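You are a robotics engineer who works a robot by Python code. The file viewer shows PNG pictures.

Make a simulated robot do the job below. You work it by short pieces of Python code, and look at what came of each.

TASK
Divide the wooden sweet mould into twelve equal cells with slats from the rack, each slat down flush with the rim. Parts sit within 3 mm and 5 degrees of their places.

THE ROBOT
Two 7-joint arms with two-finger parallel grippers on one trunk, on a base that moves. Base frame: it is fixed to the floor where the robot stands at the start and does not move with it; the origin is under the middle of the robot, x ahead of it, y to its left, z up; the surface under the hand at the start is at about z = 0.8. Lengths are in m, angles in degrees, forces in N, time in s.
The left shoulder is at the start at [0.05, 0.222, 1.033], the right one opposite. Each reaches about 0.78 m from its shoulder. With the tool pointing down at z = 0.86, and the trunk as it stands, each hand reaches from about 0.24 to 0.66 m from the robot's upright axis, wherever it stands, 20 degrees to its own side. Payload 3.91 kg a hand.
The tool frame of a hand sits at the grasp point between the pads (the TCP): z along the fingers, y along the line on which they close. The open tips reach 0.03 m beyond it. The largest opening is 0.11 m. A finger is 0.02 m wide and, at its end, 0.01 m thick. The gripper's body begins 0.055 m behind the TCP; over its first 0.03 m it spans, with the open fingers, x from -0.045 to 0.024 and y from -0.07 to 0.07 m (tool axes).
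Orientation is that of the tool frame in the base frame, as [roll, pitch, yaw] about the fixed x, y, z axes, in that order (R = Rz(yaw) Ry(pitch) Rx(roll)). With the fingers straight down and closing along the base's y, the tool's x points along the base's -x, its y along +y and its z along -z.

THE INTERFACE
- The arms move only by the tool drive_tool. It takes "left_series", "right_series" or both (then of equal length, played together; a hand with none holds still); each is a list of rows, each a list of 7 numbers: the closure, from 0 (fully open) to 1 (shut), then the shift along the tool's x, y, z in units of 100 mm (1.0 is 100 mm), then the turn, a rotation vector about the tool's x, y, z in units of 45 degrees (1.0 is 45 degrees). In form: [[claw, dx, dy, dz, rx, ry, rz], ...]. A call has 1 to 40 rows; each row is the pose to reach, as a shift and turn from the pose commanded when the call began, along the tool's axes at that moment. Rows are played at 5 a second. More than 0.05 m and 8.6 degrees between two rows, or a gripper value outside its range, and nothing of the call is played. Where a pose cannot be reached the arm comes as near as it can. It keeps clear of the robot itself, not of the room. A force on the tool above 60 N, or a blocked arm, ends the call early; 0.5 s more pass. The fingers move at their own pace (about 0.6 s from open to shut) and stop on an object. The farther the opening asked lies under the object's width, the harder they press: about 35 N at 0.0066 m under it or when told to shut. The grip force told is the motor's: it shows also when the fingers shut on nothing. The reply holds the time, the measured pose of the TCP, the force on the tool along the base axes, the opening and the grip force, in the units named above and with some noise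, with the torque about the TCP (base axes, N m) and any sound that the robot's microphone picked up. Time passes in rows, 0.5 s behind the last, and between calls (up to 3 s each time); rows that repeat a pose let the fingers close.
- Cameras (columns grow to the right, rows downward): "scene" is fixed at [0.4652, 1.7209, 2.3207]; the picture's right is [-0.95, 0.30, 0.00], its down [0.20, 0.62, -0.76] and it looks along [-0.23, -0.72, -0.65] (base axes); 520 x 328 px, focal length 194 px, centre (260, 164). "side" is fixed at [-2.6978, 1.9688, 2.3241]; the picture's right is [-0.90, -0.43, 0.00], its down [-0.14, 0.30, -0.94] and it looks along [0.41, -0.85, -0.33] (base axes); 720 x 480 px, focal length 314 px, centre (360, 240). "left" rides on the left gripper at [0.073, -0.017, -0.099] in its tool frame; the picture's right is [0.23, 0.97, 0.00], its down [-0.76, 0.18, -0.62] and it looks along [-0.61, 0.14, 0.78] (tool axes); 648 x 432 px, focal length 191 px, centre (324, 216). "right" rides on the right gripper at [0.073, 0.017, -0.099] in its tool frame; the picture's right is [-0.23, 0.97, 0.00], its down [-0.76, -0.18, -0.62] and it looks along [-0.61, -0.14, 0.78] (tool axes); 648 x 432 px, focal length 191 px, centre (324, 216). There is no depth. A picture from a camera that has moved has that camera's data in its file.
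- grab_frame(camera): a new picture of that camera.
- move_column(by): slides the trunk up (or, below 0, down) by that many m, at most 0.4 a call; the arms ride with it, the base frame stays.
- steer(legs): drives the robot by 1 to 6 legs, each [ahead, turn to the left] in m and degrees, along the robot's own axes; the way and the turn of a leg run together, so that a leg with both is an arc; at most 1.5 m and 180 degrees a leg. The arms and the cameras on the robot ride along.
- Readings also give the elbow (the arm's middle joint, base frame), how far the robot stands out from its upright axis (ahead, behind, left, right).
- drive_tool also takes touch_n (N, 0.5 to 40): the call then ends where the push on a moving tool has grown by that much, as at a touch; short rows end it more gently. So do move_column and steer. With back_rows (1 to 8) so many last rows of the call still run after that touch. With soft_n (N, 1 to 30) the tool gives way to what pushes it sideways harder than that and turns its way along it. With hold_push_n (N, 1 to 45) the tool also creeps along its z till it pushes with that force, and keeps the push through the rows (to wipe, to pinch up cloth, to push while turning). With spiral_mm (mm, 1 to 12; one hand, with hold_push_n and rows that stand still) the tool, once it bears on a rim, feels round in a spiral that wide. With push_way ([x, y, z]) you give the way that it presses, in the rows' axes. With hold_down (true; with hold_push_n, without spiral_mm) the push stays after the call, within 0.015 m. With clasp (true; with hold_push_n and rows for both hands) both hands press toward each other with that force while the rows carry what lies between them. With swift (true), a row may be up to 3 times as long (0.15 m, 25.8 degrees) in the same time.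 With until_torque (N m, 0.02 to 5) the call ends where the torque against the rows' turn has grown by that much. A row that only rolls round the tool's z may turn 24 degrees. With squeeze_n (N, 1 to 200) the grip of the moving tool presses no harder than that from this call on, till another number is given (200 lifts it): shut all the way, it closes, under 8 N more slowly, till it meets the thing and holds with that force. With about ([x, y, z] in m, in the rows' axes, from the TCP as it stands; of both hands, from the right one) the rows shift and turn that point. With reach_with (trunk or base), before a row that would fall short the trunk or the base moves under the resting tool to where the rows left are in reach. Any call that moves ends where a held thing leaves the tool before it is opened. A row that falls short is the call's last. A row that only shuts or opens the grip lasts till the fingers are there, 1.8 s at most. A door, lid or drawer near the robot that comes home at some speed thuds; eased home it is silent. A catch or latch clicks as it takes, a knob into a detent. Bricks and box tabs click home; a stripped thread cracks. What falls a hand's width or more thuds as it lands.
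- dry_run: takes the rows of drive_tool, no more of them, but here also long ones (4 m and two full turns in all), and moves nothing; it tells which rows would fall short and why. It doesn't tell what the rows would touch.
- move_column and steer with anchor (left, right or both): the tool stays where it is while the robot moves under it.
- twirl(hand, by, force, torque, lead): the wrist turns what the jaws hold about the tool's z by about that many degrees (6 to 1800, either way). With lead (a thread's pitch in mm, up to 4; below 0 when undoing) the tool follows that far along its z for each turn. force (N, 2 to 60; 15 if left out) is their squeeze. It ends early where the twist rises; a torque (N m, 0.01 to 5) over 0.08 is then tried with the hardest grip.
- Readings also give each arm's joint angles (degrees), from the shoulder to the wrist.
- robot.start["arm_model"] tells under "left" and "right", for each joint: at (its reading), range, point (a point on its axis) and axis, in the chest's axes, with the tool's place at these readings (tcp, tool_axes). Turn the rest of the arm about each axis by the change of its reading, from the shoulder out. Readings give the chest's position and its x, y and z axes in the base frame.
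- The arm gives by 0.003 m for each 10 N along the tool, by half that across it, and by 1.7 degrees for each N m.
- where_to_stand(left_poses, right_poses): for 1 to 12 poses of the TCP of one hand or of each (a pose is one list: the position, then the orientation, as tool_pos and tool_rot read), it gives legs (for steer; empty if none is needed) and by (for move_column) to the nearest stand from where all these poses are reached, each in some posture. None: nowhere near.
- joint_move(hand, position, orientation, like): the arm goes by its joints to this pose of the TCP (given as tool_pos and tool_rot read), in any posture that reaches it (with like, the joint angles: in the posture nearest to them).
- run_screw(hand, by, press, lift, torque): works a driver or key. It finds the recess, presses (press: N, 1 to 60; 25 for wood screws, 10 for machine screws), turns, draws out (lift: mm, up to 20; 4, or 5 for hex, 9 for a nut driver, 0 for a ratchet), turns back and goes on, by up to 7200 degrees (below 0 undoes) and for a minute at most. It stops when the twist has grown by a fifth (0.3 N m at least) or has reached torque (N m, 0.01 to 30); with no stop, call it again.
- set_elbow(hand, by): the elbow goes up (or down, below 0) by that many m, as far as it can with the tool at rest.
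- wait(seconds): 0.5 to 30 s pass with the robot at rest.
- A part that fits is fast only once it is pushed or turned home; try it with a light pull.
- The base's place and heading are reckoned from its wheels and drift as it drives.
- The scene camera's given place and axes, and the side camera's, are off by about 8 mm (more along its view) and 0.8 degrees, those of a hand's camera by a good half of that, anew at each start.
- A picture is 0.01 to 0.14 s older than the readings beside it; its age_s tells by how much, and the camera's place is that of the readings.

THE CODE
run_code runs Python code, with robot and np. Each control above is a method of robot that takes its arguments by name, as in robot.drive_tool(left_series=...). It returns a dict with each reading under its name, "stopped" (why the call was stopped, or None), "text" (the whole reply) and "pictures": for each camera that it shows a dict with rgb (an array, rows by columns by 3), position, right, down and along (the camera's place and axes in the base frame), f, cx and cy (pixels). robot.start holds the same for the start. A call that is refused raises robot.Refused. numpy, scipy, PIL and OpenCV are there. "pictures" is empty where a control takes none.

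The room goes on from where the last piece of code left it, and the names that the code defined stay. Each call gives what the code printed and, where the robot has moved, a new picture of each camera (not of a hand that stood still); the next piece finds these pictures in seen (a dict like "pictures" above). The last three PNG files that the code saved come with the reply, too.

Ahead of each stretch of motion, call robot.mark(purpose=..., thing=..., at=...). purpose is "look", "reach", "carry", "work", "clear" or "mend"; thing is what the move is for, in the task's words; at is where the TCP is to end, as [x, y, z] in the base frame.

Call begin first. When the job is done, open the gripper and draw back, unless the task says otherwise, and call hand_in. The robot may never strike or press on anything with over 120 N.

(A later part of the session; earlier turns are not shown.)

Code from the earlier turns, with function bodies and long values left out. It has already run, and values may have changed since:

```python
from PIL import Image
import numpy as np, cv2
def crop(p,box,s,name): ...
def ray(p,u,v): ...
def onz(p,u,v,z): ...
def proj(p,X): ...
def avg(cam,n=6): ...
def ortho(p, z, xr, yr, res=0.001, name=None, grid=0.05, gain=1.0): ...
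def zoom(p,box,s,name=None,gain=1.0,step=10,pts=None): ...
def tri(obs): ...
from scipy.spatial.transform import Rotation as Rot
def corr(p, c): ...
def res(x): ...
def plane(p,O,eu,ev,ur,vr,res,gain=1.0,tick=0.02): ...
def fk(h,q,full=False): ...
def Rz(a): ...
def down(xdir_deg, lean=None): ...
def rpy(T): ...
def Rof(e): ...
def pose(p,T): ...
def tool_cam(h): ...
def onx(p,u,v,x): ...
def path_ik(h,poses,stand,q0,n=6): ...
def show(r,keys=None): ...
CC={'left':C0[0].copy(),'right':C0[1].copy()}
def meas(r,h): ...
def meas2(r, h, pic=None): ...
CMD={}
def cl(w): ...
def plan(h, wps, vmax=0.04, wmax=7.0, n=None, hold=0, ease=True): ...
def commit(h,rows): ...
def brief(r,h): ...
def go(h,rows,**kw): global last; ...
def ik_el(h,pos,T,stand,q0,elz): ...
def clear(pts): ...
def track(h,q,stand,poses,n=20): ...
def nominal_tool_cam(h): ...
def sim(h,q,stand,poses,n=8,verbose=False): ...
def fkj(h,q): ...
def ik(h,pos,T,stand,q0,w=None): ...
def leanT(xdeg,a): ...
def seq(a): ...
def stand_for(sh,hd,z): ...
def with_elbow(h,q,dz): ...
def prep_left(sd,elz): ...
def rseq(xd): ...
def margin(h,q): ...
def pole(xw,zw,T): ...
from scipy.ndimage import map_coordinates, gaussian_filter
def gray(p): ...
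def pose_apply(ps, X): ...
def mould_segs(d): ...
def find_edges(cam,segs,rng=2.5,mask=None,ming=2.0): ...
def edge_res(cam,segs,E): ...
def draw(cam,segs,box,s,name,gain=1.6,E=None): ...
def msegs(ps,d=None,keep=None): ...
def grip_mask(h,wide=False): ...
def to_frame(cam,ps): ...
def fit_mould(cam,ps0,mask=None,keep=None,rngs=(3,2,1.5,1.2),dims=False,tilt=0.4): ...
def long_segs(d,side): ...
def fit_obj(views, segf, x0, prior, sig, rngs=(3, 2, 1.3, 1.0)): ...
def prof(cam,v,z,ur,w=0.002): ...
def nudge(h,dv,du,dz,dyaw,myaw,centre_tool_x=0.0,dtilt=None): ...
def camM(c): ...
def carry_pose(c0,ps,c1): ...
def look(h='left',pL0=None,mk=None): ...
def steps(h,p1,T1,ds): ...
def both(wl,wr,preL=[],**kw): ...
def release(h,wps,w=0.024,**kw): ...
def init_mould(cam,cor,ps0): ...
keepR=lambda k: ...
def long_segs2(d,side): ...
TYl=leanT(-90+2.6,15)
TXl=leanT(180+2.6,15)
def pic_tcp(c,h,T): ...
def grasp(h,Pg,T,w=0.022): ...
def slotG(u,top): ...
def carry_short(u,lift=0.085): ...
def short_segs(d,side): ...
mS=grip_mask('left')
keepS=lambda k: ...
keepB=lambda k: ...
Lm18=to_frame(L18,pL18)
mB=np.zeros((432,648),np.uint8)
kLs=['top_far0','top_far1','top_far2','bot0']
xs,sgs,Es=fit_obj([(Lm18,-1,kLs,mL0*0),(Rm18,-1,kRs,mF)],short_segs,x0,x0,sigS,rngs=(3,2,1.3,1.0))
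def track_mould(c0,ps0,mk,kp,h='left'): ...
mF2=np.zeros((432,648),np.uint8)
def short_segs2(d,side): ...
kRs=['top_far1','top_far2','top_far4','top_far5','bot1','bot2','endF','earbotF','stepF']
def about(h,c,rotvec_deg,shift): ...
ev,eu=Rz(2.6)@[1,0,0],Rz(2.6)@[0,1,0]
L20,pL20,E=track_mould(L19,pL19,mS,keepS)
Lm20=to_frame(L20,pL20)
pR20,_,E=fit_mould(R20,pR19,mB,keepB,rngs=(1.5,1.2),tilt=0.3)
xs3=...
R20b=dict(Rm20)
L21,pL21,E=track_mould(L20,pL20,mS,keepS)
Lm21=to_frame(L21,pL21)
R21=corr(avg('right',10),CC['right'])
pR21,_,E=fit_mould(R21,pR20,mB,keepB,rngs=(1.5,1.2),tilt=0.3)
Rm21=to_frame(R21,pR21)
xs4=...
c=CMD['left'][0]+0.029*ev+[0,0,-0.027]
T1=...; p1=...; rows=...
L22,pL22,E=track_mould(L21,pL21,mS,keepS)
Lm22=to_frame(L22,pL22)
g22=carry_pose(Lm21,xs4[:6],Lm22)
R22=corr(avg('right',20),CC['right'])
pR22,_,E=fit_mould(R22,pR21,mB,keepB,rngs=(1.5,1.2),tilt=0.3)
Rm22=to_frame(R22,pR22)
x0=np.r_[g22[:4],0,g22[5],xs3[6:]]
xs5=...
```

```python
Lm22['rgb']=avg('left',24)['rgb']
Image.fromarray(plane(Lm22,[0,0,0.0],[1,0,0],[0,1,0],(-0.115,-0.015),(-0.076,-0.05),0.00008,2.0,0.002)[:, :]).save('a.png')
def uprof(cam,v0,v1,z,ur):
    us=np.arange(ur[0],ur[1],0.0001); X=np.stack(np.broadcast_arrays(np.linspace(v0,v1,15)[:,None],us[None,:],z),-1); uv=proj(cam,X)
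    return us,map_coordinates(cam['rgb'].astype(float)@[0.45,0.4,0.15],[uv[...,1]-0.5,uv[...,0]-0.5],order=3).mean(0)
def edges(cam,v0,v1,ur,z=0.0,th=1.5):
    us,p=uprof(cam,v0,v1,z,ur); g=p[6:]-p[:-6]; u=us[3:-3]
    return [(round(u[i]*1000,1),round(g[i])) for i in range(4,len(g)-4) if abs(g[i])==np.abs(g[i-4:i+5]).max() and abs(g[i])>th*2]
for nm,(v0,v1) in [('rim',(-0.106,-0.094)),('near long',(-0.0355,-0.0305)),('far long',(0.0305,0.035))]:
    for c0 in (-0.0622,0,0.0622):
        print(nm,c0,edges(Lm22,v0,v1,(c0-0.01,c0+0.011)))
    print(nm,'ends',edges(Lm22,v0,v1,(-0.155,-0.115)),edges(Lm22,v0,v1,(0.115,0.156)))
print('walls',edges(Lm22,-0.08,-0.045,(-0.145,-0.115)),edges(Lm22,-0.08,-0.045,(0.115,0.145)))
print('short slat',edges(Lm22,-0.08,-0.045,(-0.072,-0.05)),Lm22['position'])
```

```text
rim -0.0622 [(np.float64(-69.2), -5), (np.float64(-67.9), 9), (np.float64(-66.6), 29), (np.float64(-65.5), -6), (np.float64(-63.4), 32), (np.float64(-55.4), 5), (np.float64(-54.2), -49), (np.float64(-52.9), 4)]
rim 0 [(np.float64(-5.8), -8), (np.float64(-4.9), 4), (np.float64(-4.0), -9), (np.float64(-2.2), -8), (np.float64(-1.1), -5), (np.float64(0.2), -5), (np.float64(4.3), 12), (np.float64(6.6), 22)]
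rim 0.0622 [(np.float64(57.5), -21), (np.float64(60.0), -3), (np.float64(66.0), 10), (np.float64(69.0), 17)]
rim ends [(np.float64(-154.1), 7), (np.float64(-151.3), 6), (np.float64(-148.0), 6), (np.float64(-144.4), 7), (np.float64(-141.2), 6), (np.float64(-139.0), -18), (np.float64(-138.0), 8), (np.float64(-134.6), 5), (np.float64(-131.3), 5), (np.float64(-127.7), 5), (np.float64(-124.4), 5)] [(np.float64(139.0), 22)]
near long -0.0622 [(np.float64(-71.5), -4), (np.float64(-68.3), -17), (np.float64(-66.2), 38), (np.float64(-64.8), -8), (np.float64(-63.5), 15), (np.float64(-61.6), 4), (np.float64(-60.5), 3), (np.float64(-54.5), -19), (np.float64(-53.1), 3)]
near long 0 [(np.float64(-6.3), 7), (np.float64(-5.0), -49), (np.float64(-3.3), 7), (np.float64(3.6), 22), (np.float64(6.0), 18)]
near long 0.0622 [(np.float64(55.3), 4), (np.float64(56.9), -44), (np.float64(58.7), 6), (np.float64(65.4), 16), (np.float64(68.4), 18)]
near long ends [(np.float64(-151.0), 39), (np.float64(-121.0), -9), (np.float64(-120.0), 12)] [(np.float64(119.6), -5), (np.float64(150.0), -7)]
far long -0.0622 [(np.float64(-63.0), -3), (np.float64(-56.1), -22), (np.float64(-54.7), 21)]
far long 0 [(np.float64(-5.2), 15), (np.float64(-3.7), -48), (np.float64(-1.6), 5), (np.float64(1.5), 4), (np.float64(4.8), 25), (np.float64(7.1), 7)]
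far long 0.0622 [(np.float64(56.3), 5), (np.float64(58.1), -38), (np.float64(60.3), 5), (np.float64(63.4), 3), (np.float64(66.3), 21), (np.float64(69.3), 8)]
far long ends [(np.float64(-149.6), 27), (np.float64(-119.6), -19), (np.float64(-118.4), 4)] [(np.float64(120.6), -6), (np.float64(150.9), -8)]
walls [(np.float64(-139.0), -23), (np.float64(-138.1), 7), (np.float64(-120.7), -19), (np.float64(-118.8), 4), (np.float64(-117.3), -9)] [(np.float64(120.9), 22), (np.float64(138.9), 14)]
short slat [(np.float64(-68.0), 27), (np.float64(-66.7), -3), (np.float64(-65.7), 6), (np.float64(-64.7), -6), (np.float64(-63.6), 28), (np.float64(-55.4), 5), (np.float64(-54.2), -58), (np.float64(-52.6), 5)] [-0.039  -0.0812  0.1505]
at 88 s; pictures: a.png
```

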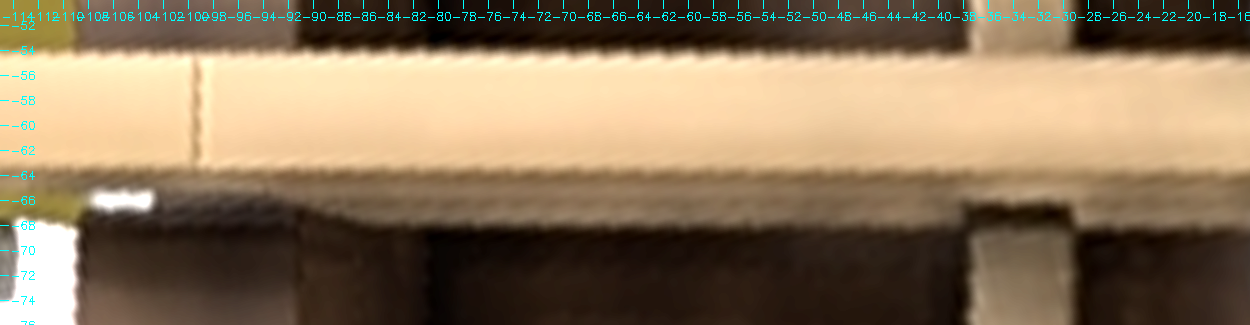

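```python
robot.mark(purpose="carry",thing="short slat into the mould's right slots",at=[0.555,0.592,0.87])
c=CMD['left'][0]-0.041*ev+[0,0,-0.029]
p1,T1=about('left',c,np.array([0,0,0.3])+0.6*ev+0.1*eu,0.0004*ev+0.0001*eu)
rows=steps('left',p1,T1,np.r_[0.0,0.001,0.002,0.003,0.004,0.005,0.0065,0.008,np.arange(0.010,0.0241,0.002)])
r=go('left',rows,touch_n=7)
L23,pL23,E=track_mould(L22,pL22,mS,keepS); Lm23=to_frame(L23,pL23); g23=carry_pose(Lm22,xs5[:6],Lm23); print('carried',g23)
R23=corr(avg('right',20),CC['right']); pR23,_,E=fit_mould(R23,pR22,mB,keepB,rngs=(1.5,1.2),tilt=0.3); Rm23=to_frame(R23,pR23)
Image.fromarray(plane(Rm23,[0,-0.066,0],[1,0,0],[0,0,1],(-0.06,0.125),(-0.04,0.03),0.00016,1.6,0.005)).save('a.png')
Image.fromarray(plane(Lm23,[0,0,0.0],[0,1,0],[1,0,0],(-0.155,0.155),(-0.12,0.05),0.00025,1.7,0.01)).save('c.png')
```

```text
left t 92.0 stopped stopped in row 16 (left hand): the force on the tool changed by as much as was asked; the commanded pose now lies on the row's line, as far along as the tool got pos [0.5552, 0.5917, 0.8685] rot [179.2, -18.3, -176.7] F [-0.5, -0.1, 0.6] M [0.01, 0.03, 0.0] w 0.0072 g 34.9 
  q [66.8, 34.8, -80.4, 126.2, 90.7, -97.0, 95.8] elbow [0.5967, 0.879, 1.016] chest [0.2996, 0.5118, 1.1136] cmd [0.5552 0.5917 0.8685] [ 179.2  -18.3 -176.7]
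   left joints allow a turn about the tool's z of [260.0, -70.0]
   stopped in row 16 (left hand) the force on the tool changed by as much as was asked; the commanded pose now lies on the row's line, as far along as the tool got
mould [0.5468 0.6562 0.8578 2.4326 0.2114 0.6795]  n 114 med 0.099
carried [ 0.0007 -0.0617 -0.0008  0.3307 -0.3083  0.2714]
mould [ 0.5459  0.6543  0.8583  2.3445  0.0023 -0.0712]  n 26 med 0.084
at 92 s; pictures: scene, left, side, a.png, c.png
```

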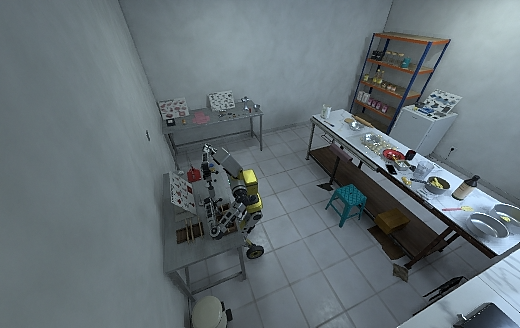

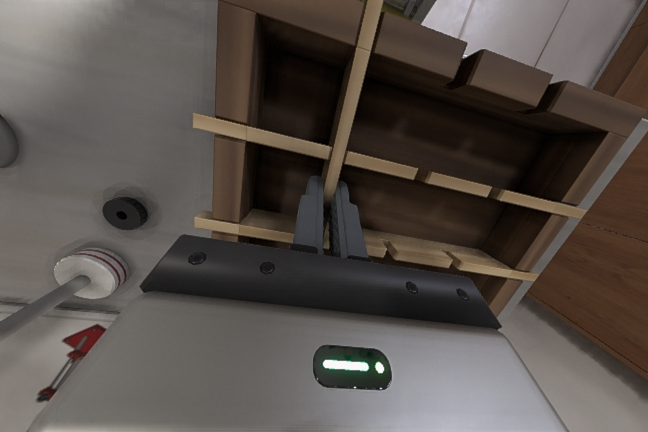

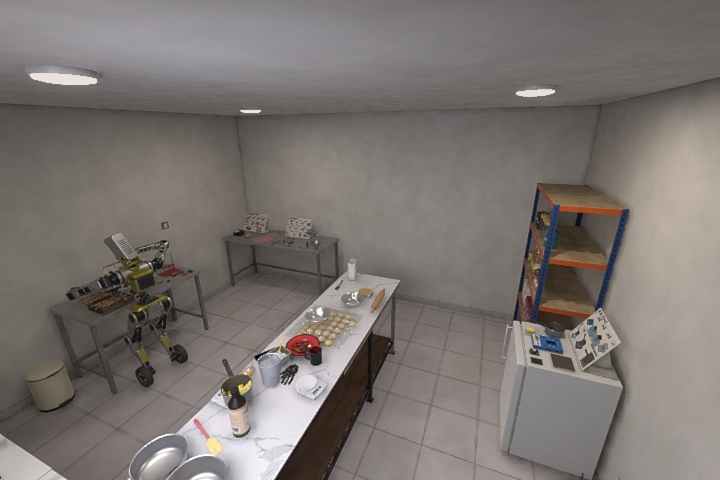

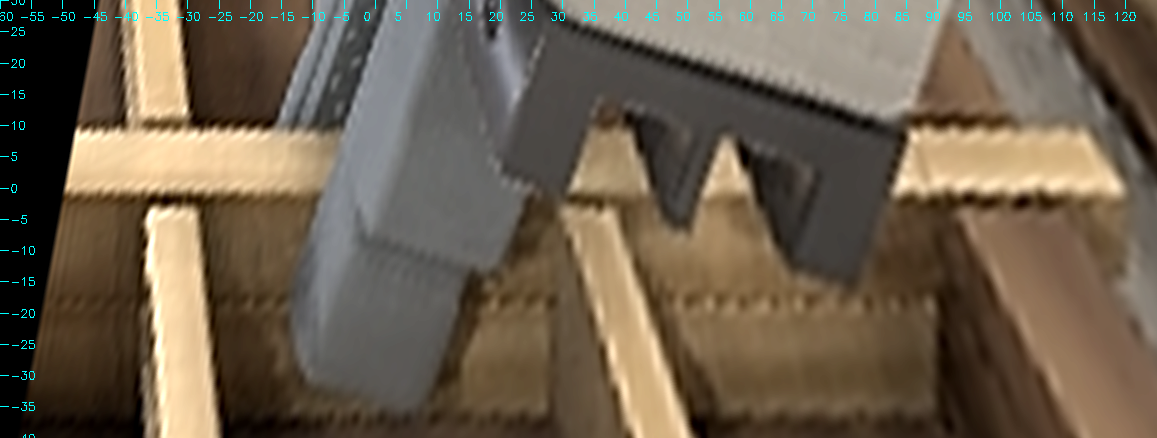

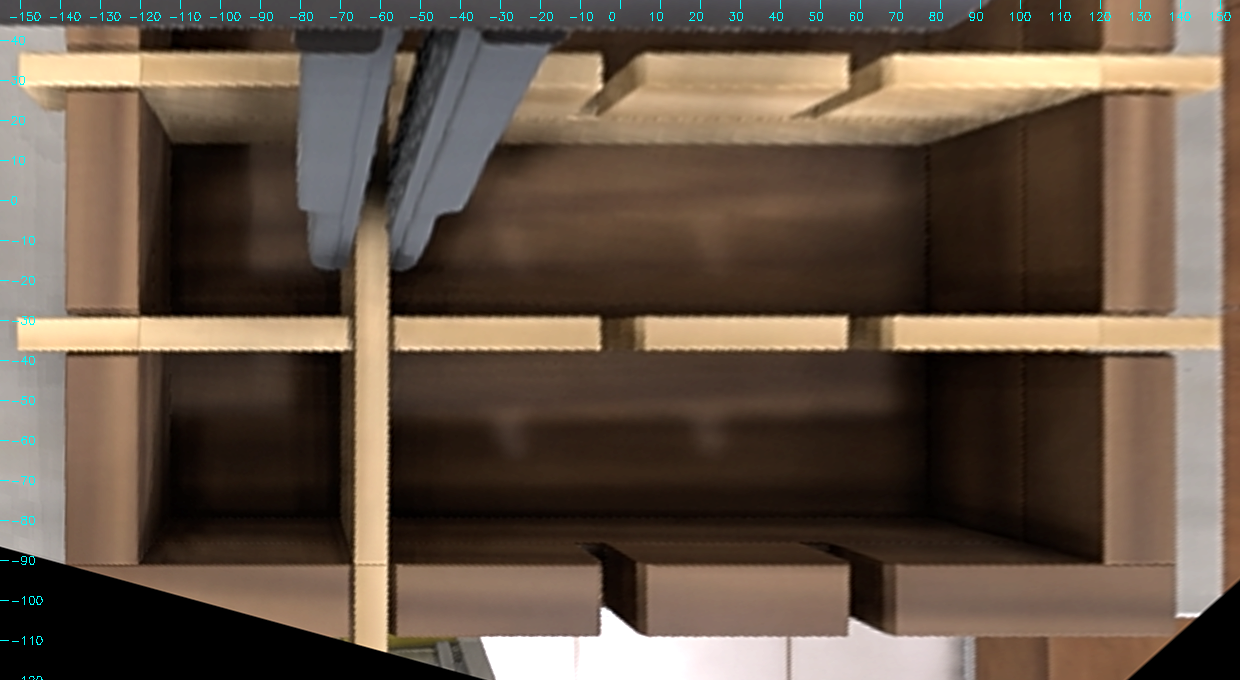

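```python
G=np.array([0.8383,0.668,0.8323]); Pg=G-0.021*TYl[:,2]; pre=Pg-0.038*TYl[:,2]
p,T=CMD['left']
robot.mark(purpose="clear",thing="first short slat",at=[float(v) for v in p+[0,0,0.04]])
def leave(pre):
    p,T=CMD['left']; mid=np.array([(p[0]+pre[0])/2,(p[1]+pre[1])/2,0.925])
    return release('left',[(p+[0,0,0.036],T,cl(0.024)),(mid,leanT(-90+2.6-45,16),cl(0.024)),(pre+[-0.004,0,0.012],leanT(-90+2.6-2,15),cl(0.024)),(pre,TYl,cl(0.024))],vmax=0.035)
rows=leave(pre); d=robot.dry_run(left_series=rows)['text']; print(len(rows),d)
if 'every row is in reach' in d:
    robot.mark(purpose="reach",thing="second short slat in the rack",at=[float(v) for v in Pg])
    r=go('left',rows)
    L24=corr(avg('left',8),CC['left']); off=pic_tcp(L24,'left',CMD['left'][1])-CMD['left'][0]; print('picture-cmd',off)
    ortho(L24,0.8435,(0.78,0.88),(0.54,0.78),0.0002,'a.png',gain=1.4,grid=0.01)
    R24=corr(avg('right',10),CC['right']); zoom(R24,(410,0,648,190),4,'b.png',1.2)
```

```text
20 every row is in reach
left t 96.7 stopped None pos [0.8364, 0.6836, 0.8919] rot [179.9, -15.1, -87.4] F [0.4, -0.6, 0.3] M [0.02, 0.01, 0.03] w 0.024 g 0.0 
  q [73.8, 38.5, -70.8, 78.3, 87.1, -86.0, 131.2] elbow [0.5975, 0.8957, 1.0509] chest [0.3003, 0.5125, 1.1128] cmd [0.8376 0.6833 0.8893] [180.  -15.  -87.4]
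   left joints allow a turn about the tool's z of [300.0, -40.0]
picture-cmd [-0.003   0.0008  0.002 ]
at 97 s; pictures: scene, left, side, a.png, b.png
```

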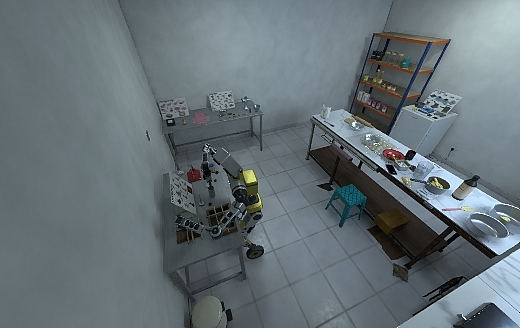

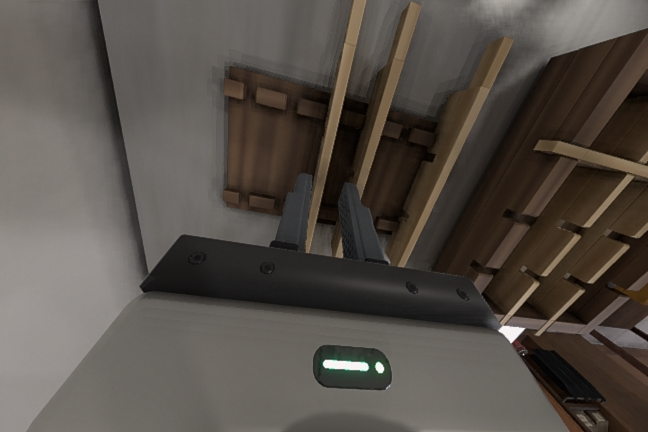

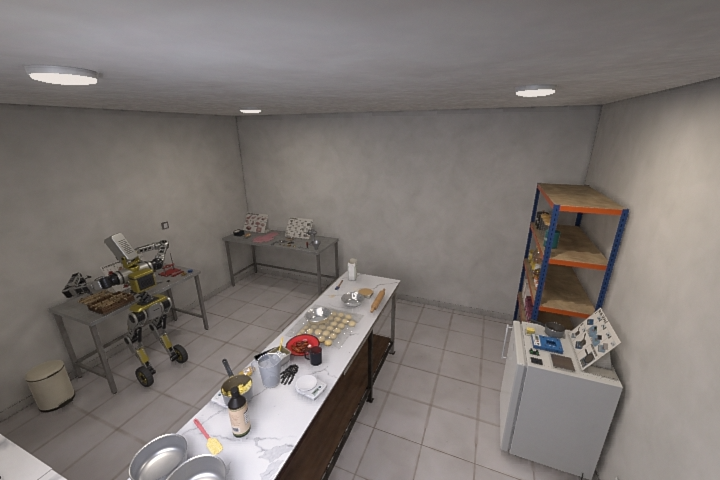

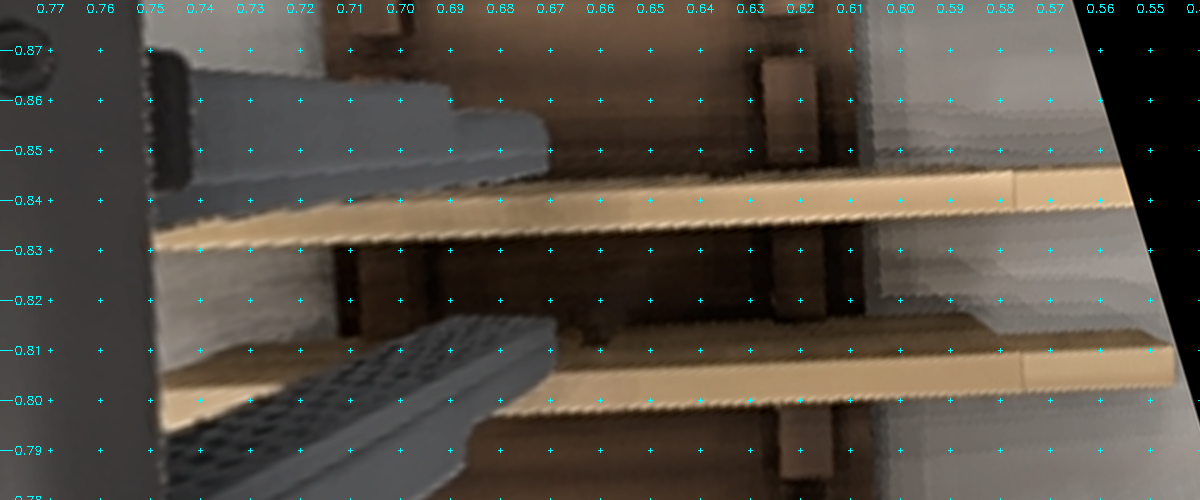

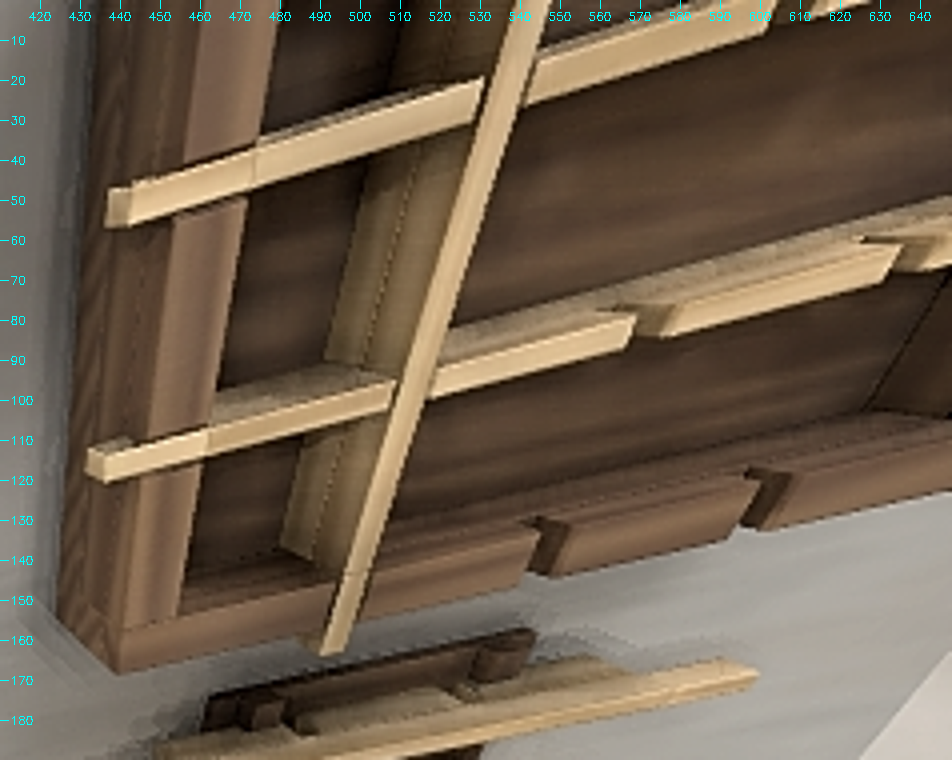

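```python
G=np.array([0.8390,0.667,0.8335])-off; Pg=G-0.021*TYl[:,2]; print(G)
robot.mark(purpose="reach",thing="second short slat in the rack",at=[float(v) for v in Pg])
r=grasp('left',Pg,TYl,w=0.02)
```

```text
[0.842  0.6662 0.8315]
left t 99.1 stopped None pos [0.84, 0.6716, 0.8528] rot [179.9, -15.1, -87.5] F [0.7, -0.7, -0.4] M [0.01, -0.02, -0.01] w 0.0071 g 34.6 
  q [70.3, 35.7, -71.8, 75.0, 84.5, -82.1, 129.9] elbow [0.6001, 0.8857, 1.0293] chest [0.3003, 0.5124, 1.1128] cmd [0.8418 0.6716 0.8518] [180.  -15.  -87.4]
   left_mean force [0.17, -0.08, 0.2]
   right_mean force [-0.04, -0.01, -0.13]
   left joints allow a turn about the tool's z of [300.0, -40.0]
at 99 s; pictures: scene, left, side
```

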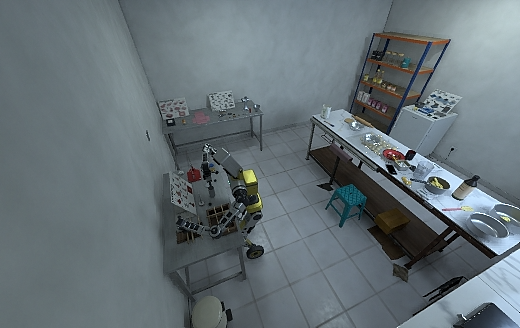

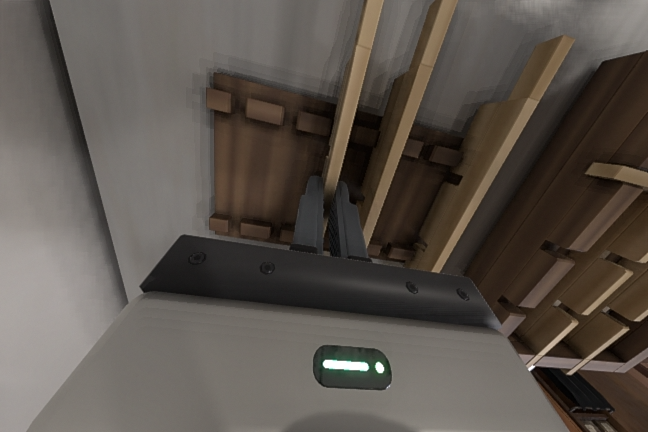

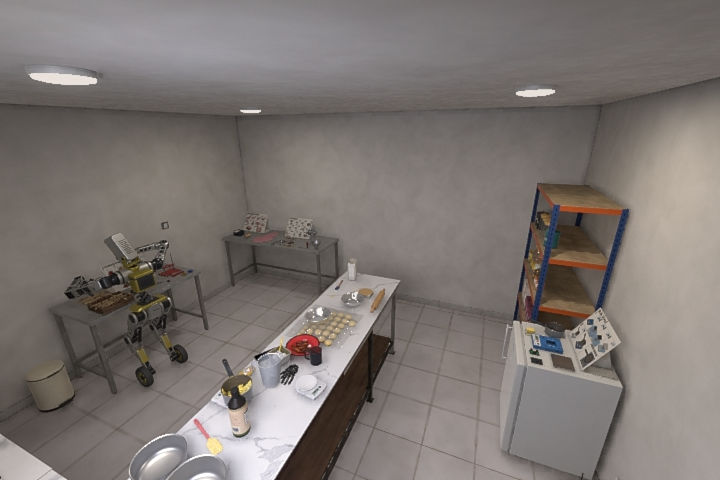

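```python
TXp=Rot.from_rotvec(np.radians(0.6*ev+[0,0,0.1])).as_matrix()@TXl
def carry_to(hov,lift=0.085):
    p,T=CMD['left']; mid=np.array([(p[0]+hov[0])/2,max(p[1]-0.005,(p[1]+hov[1])/2),p[2]+lift])
    return plan('left',[(p+[0,0,0.035],T,None),(p+[-0.012,0,lift-0.012],T,None),(mid,leanT(-90+2.6-48,15),None),(hov+[0.01,0.0,0.011],Rz(4)@TXp,None),(hov,TXp,None)],vmax=0.032)
hov=np.array([0.5535,0.652,0.911]); rows=carry_to(hov)
robot.mark(purpose="carry",thing="short slat to the mould's middle slots",at=[0.5535,0.652,0.869])
d=robot.dry_run(left_series=rows)['text']; print(len(rows),d)
if 'every row is in reach' in d:
    r=go('left',rows)
    L25=corr(avg('left',16),CC['left']); R25=corr(avg('right',16),CC['right'])
    keepS=lambda k: not (k.startswith('Rs') or k.startswith('Ls') or k.startswith('F') or k.startswith('Ns0'))
    pL25,_,E=fit_mould(L25,np.r_[0.546,0.656,0.858,2.5,0.25,0.6],mS,keepS,rngs=(5,3,1.8,1.3))
    draw(L25,msegs(pL25,None,keepS),(110,0,570,280),3,'a.png',1.6,E); zoom(R25,(410,0,648,190),4,'b.png',1.2)
```

```text
21 every row is in reach
left t 103.7 stopped None pos [0.5496, 0.6521, 0.9126] rot [179.6, -14.9, -177.0] F [0.3, -0.5, 0.1] M [-0.03, 0.01, 0.0] w 0.0071 g 34.6 
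  q [68.6, 48.0, -72.3, 135.9, 96.4, -101.3, 92.3] elbow [0.5612, 0.9366, 1.0421] chest [0.2994, 0.5125, 1.1159] cmd [0.5535 0.652  0.911 ] [ 179.38  -15.   -177.14]
   left joints allow a turn about the tool's z of [260.0, -80.0]
mould [ 0.5452  0.6556  0.8579  2.6475 -0.0267  0.7064]  n 93 med 0.099
at 104 s; pictures: scene, left, side, a.png, b.png
```

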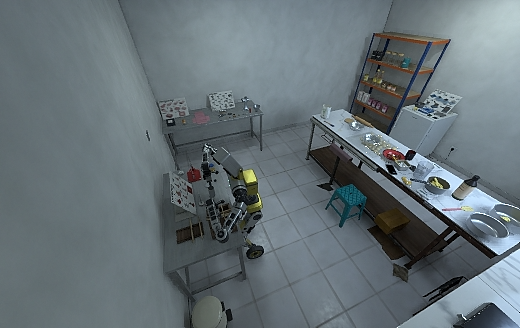

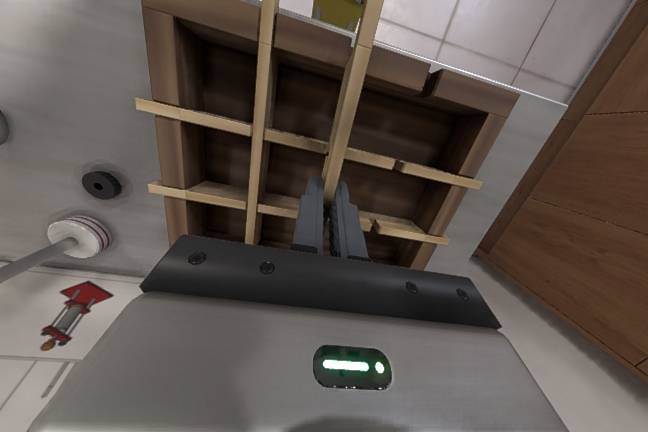

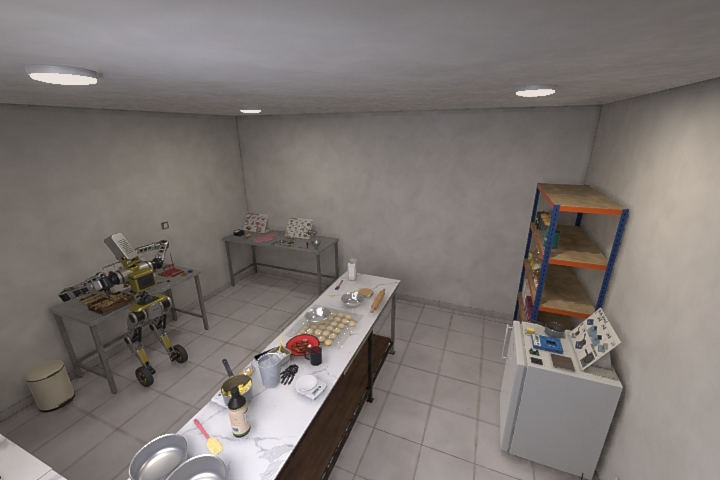

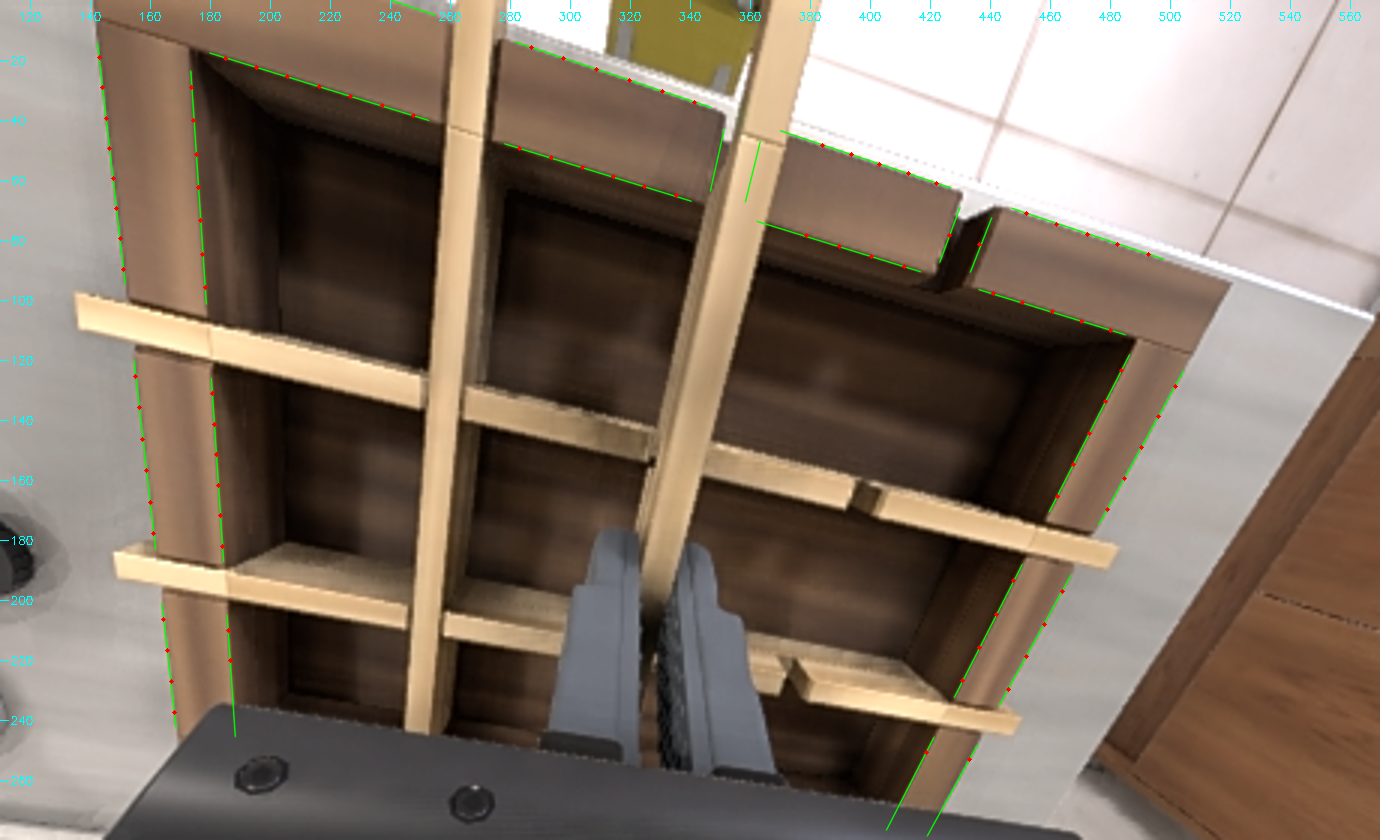

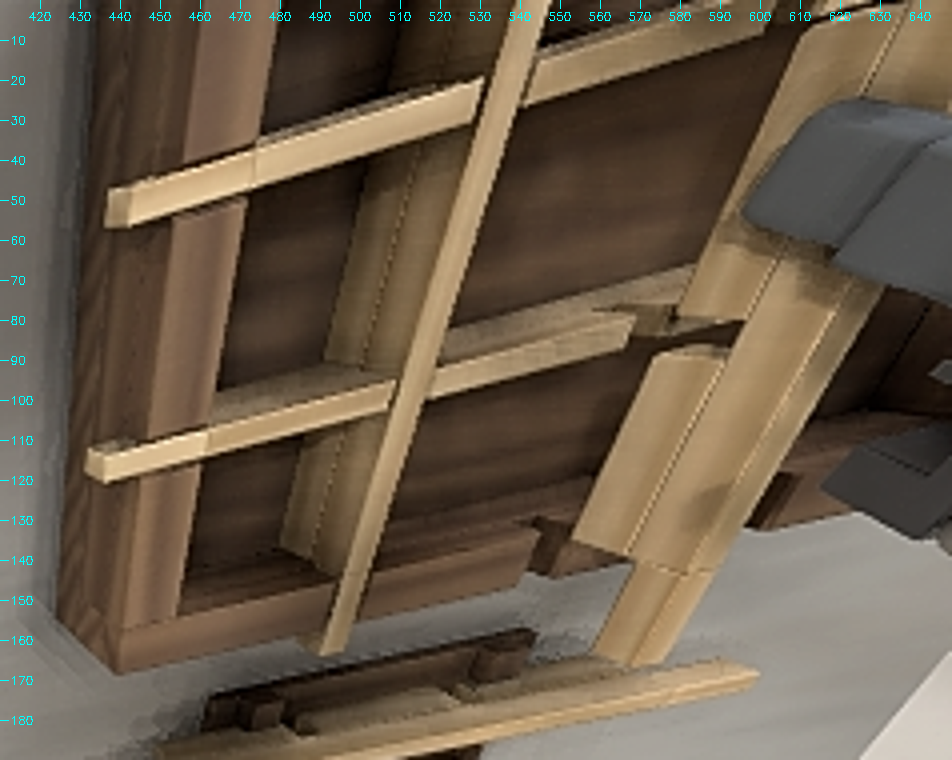

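```python
mB2=np.zeros((432,648),np.uint8); cv2.fillPoly(mB2,[np.array([(605,0),(648,0),(648,190),(548,190),(548,138),(575,80)],np.int32)],1); cv2.fillPoly(mB2,[np.array([(484,140),(505,140),(500,168),(484,168)],np.int32)],1)
keepB2=lambda k: keepB(k) and not k.startswith('Fs0')
pR25,_,E=fit_mould(R25,pR23,mB2,keepB2,rngs=(2,1.5,1.2),tilt=0.3); Rm25=to_frame(R25,pR25); Lm25=to_frame(L25,pL25)
g=carry_pose(Lm18,xs[:6],Lm25); print('carried',g)
mF3=np.zeros((432,648),np.uint8); cv2.fillPoly(mF3,[np.array([(592,55),(608,22),(648,20),(648,140),(612,125),(625,100),(634,76),(605,66)],np.int32)],1)
kR3=['top_far3','top_far4','top_far5','bot1','bot2','endF','earbotF','stepF']
x0=np.r_[g[:6],xs5[6:]]
sg2=np.r_[0.01,0.01,0.01,2,0.7,1.0,2e-4,3e-4,5e-4,3e-4,3e-4,5e-4,1e-3]
xs6,sgs,Es=fit_obj([(Lm25,-1,kLs,None),(Rm25,-1,kR3,mF3)],short_segs2,x0,x0,sg2,rngs=(3,2,1.3,1.0))
draw(Rm25,sgs[1],(530,0,648,180),5,'b.png',1.2,Es[1])
Image.fromarray(plane(Rm25,[0,xs6[1]-0.0042,0],[1,0,0],[0,0,1],(-0.06,0.125),(-0.02,0.05),0.00016,1.3,0.005)).save('a.png')
Image.fromarray(plane(Lm25,[0,0,0.0],[1,0,0],[0,1,0],(-0.12,-0.01),(-0.075,0.02),0.0001,1.7,0.005)).save('c.png')
print('seam held',onz(Lm25,364.5,46.3,xs6[2])[0]+0.09,'seam seated',onz(Lm25,265.5,43.3,0)[0]+0.09,Lm25['position'])
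fl=lambda e:[(float(a),int(b)) for a,b in e]
for nm,(v0,v1) in [('rim',(-0.106,-0.094)),('near long',(-0.0355,-0.0305)),('far long',(0.0305,0.035)),('cell',(-0.08,-0.045))]:
    for c0 in (-0.0622,0,0.0622): print(nm,c0,fl(edges(Lm25,v0,v1,(c0-0.011,c0+0.014),th=4)))
```

```text
mould [ 0.5469  0.6553  0.8563  2.3458 -0.1802 -0.0082]  n 30 med 0.108
carried [ 0.0001 -0.0011  0.0423  0.1852  0.0909  0.1929]
slat [-0.0004 -0.0017  0.0461  0.4027  0.8687  0.0804] [0.0085 0.0361 0.0142 0.0898 0.12   0.009  0.018 ] 
  sd [0.0005 0.0002 0.0003 0.1317 0.3802 0.2197]
seam held -0.0003292849261990888 seam seated -0.0014260113243186323 [-0.046  -0.0217  0.171 ]
rim -0.0622 [(-68.3, -17), (-66.6, 48), (-58.5, -64), (-56.4, 29)]
rim 0 [(-4.3, 11), (-0.3, 37), (10.6, -32)]
rim 0.0622 [(57.6, -16), (60.2, -9), (66.2, 14), (68.6, 19)]
near long -0.0622 [(-68.6, -26), (-67.3, -13), (-66.2, 31), (-58.4, -45), (-57.0, 31)]
near long 0 [(-6.4, 15), (-5.2, -11), (-2.6, 23), (-1.4, -10), (0.1, 12), (10.8, -12)]
near long 0.0622 [(57.2, -42), (65.7, 23), (68.1, 18)]
far long -0.0622 [(-68.1, -32), (-66.2, 37), (-58.5, -35), (-56.7, 37)]
far long 0 [(7.1, -23), (11.1, 23), (12.6, -23)]
far long 0.0622 [(57.5, -36), (66.1, 12), (68.3, 17)]
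cell -0.0622 [(-66.7, 56), (-58.5, -36), (-54.9, -15), (-52.1, -13)]
cell 0 [(-4.7, 31), (-0.1, 19), (10.9, -43)]
cell 0.0622 []
at 104 s; pictures: b.png, a.png, c.png
```

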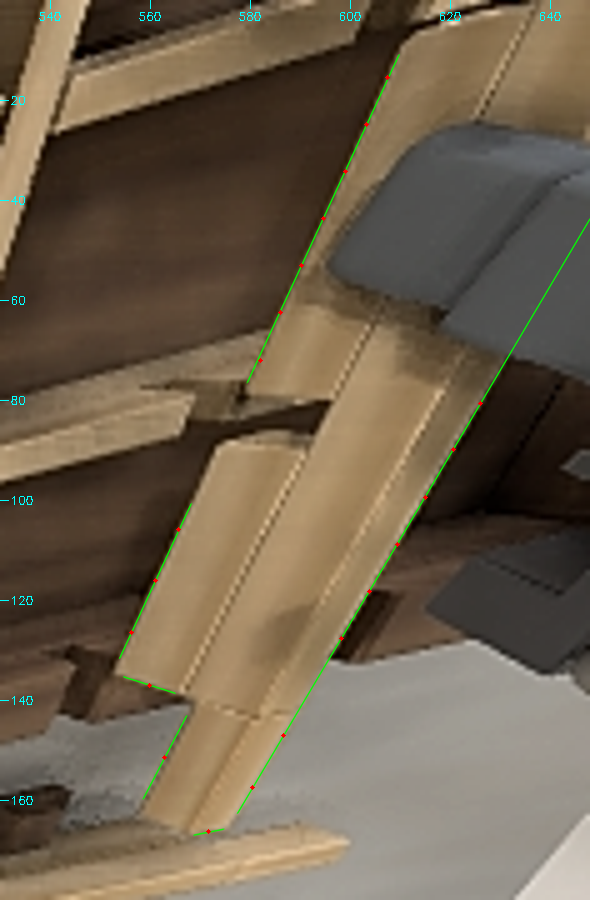

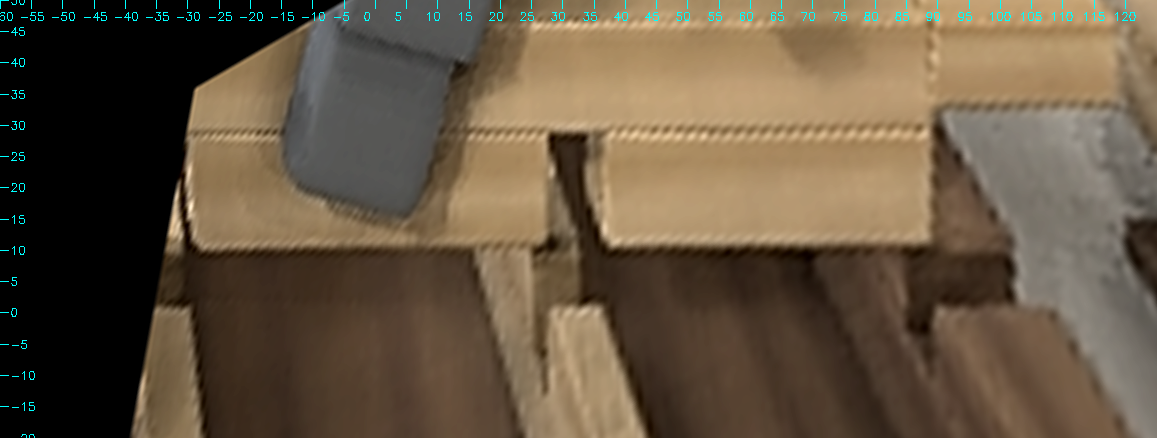

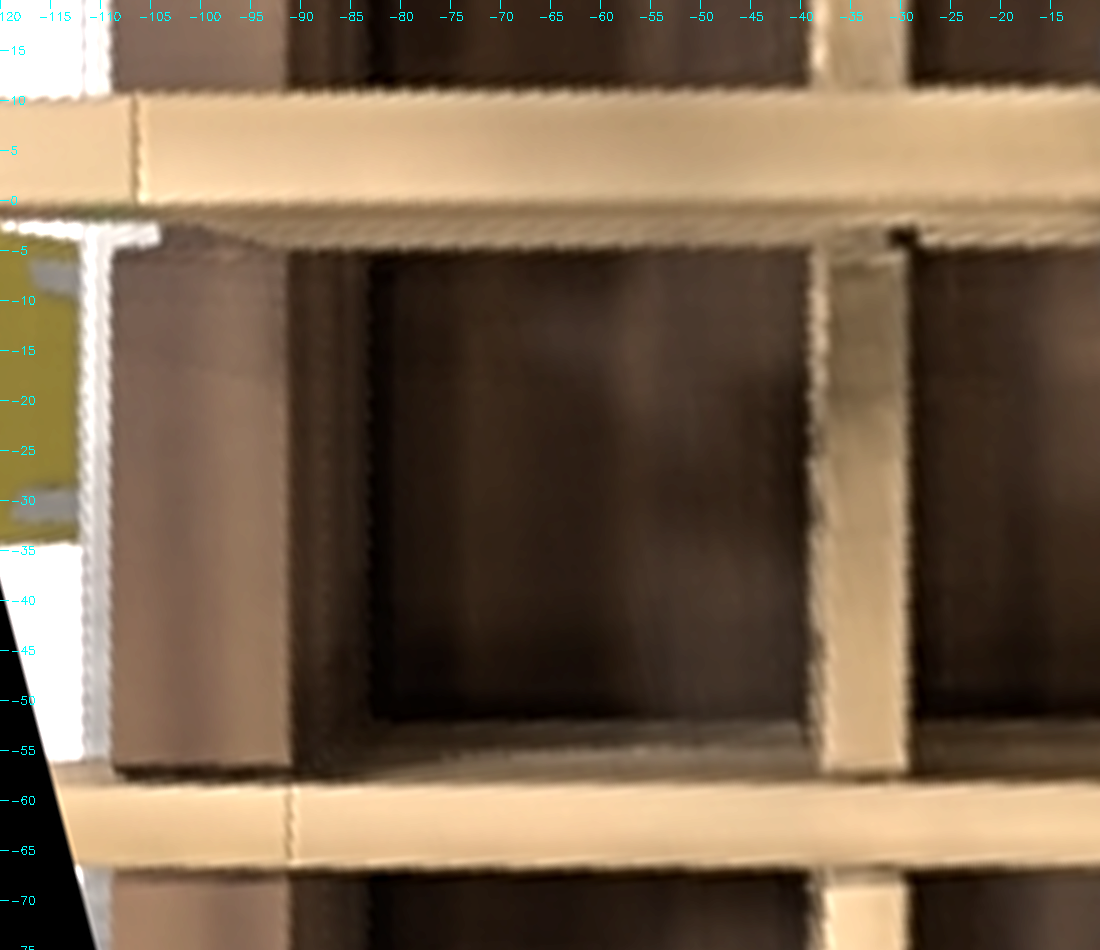

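```python
ps25=np.r_[0.0,-0.0016,0.0443,0.3,-0.1,0.1]
p1,T1=nudge('left',0.0,0.0015,0.0,-0.1,2.6)
r=go('left',steps('left',p1,T1,np.r_[0.002,0.005,0.009,0.013,0.017,0.020,0.0225]),touch_n=4)
def check(Lprev,pprev,Lref,psref,c0,name='a.png'):
    Lc=corr(avg('left',20),CC['left']); pc,_,E=fit_mould(Lc,pprev,mS,keepS,rngs=(4.5,3,1.8,1.3)); Lm_=to_frame(Lc,pc); g=carry_pose(Lref,psref,Lm_); print('carried',g,Lm_['position'])
    for nm,(v0,v1) in [('rim',(-0.106,-0.094)),('near long',(-0.0355,-0.0305)),('far long',(0.0305,0.035)),('cell a',(-0.085,-0.07)),('cell b',(-0.028,-0.018))]:
        print(nm,[fl(edges(Lm_,v0,v1,(c-0.011,c+0.014),th=4)) for c in ((c0,) if nm.startswith('cell') else (-0.0622,0,0.0622))])
    Image.fromarray(plane(Lm_,[0,0,0.0],[1,0,0],[0,1,0],(-0.12,0.045),(c0-0.075,c0+0.025),0.00014,1.7,0.005)).save(name)
    return Lc,pc,Lm_,g
L26,pL26,Lm26,g26=check(L25,pL25,Lm25,ps25,0.0)
R26=corr(avg('right',16),CC['right']); pR26,_,E=fit_mould(R26,pR25,mB2,keepB2,rngs=(2,1.5,1.2),tilt=0.3); Rm26=to_frame(R26,pR26)
Image.fromarray(plane(Rm26,[0,g26[1]-0.0042,0],[1,0,0],[0,0,1],(-0.06,0.125),(-0.03,0.035),0.00016,1.5,0.005)).save('b.png')
```

```text
left t 105.6 stopped None pos [0.5529, 0.653, 0.8908] rot [179.7, -15.0, -177.1] F [-0.3, -0.9, -0.5] M [-0.03, 0.02, -0.08] w 0.0071 g 35.2 
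  q [65.8, 48.7, -74.4, 135.1, 91.8, -99.6, 90.0] elbow [0.5546, 0.9371, 1.0336] chest [0.2994, 0.5124, 1.1159] cmd [0.5534 0.6535 0.8885] [ 179.38  -15.   -177.24]
   left joints allow a turn about the tool's z of [260.0, -80.0]
mould [0.5453 0.656  0.8584 2.5699 0.0491 0.7082]  n 99 med 0.096
carried [ 0.0023 -0.0001  0.0223  0.2137 -0.159   0.0733] [-0.0438 -0.02    0.149 ]
rim [[(-68.2, -10), (-66.6, 29), (-65.0, 8), (-61.7, 9), (-58.5, -39), (-56.4, 22)], [(-4.4, 24), (-3.1, -14), (-1.4, 46), (8.2, -44)], [(57.7, -14), (59.6, -8), (66.2, 14), (68.6, 20)]]
near long [[(-68.4, -23), (-66.4, 22), (-58.3, -57), (-56.5, 49)], [(-5.9, -12), (-3.5, 27), (-2.4, -8), (-1.1, 26), (8.2, -16)], [(57.4, -46), (65.9, 19), (68.2, 21)]]
far long [[(-67.9, -38), (-66.3, 50), (-58.3, -51), (-56.6, 47)], [(6.8, -14), (8.5, 21), (11.6, -23)], [(57.4, -42), (66.0, 18), (68.3, 13)]]
cell a [[(-5.3, 32), (-1.3, 40), (8.4, -58)]]
cell b [[(-5.3, 30), (-3.4, 11), (-1.1, 24), (8.5, -49)]]
mould [ 0.547   0.6554  0.856   2.3475 -0.1809 -0.0146]  n 30 med 0.10200000000000001
at 106 s; pictures: scene, left, side, a.png, b.png
```

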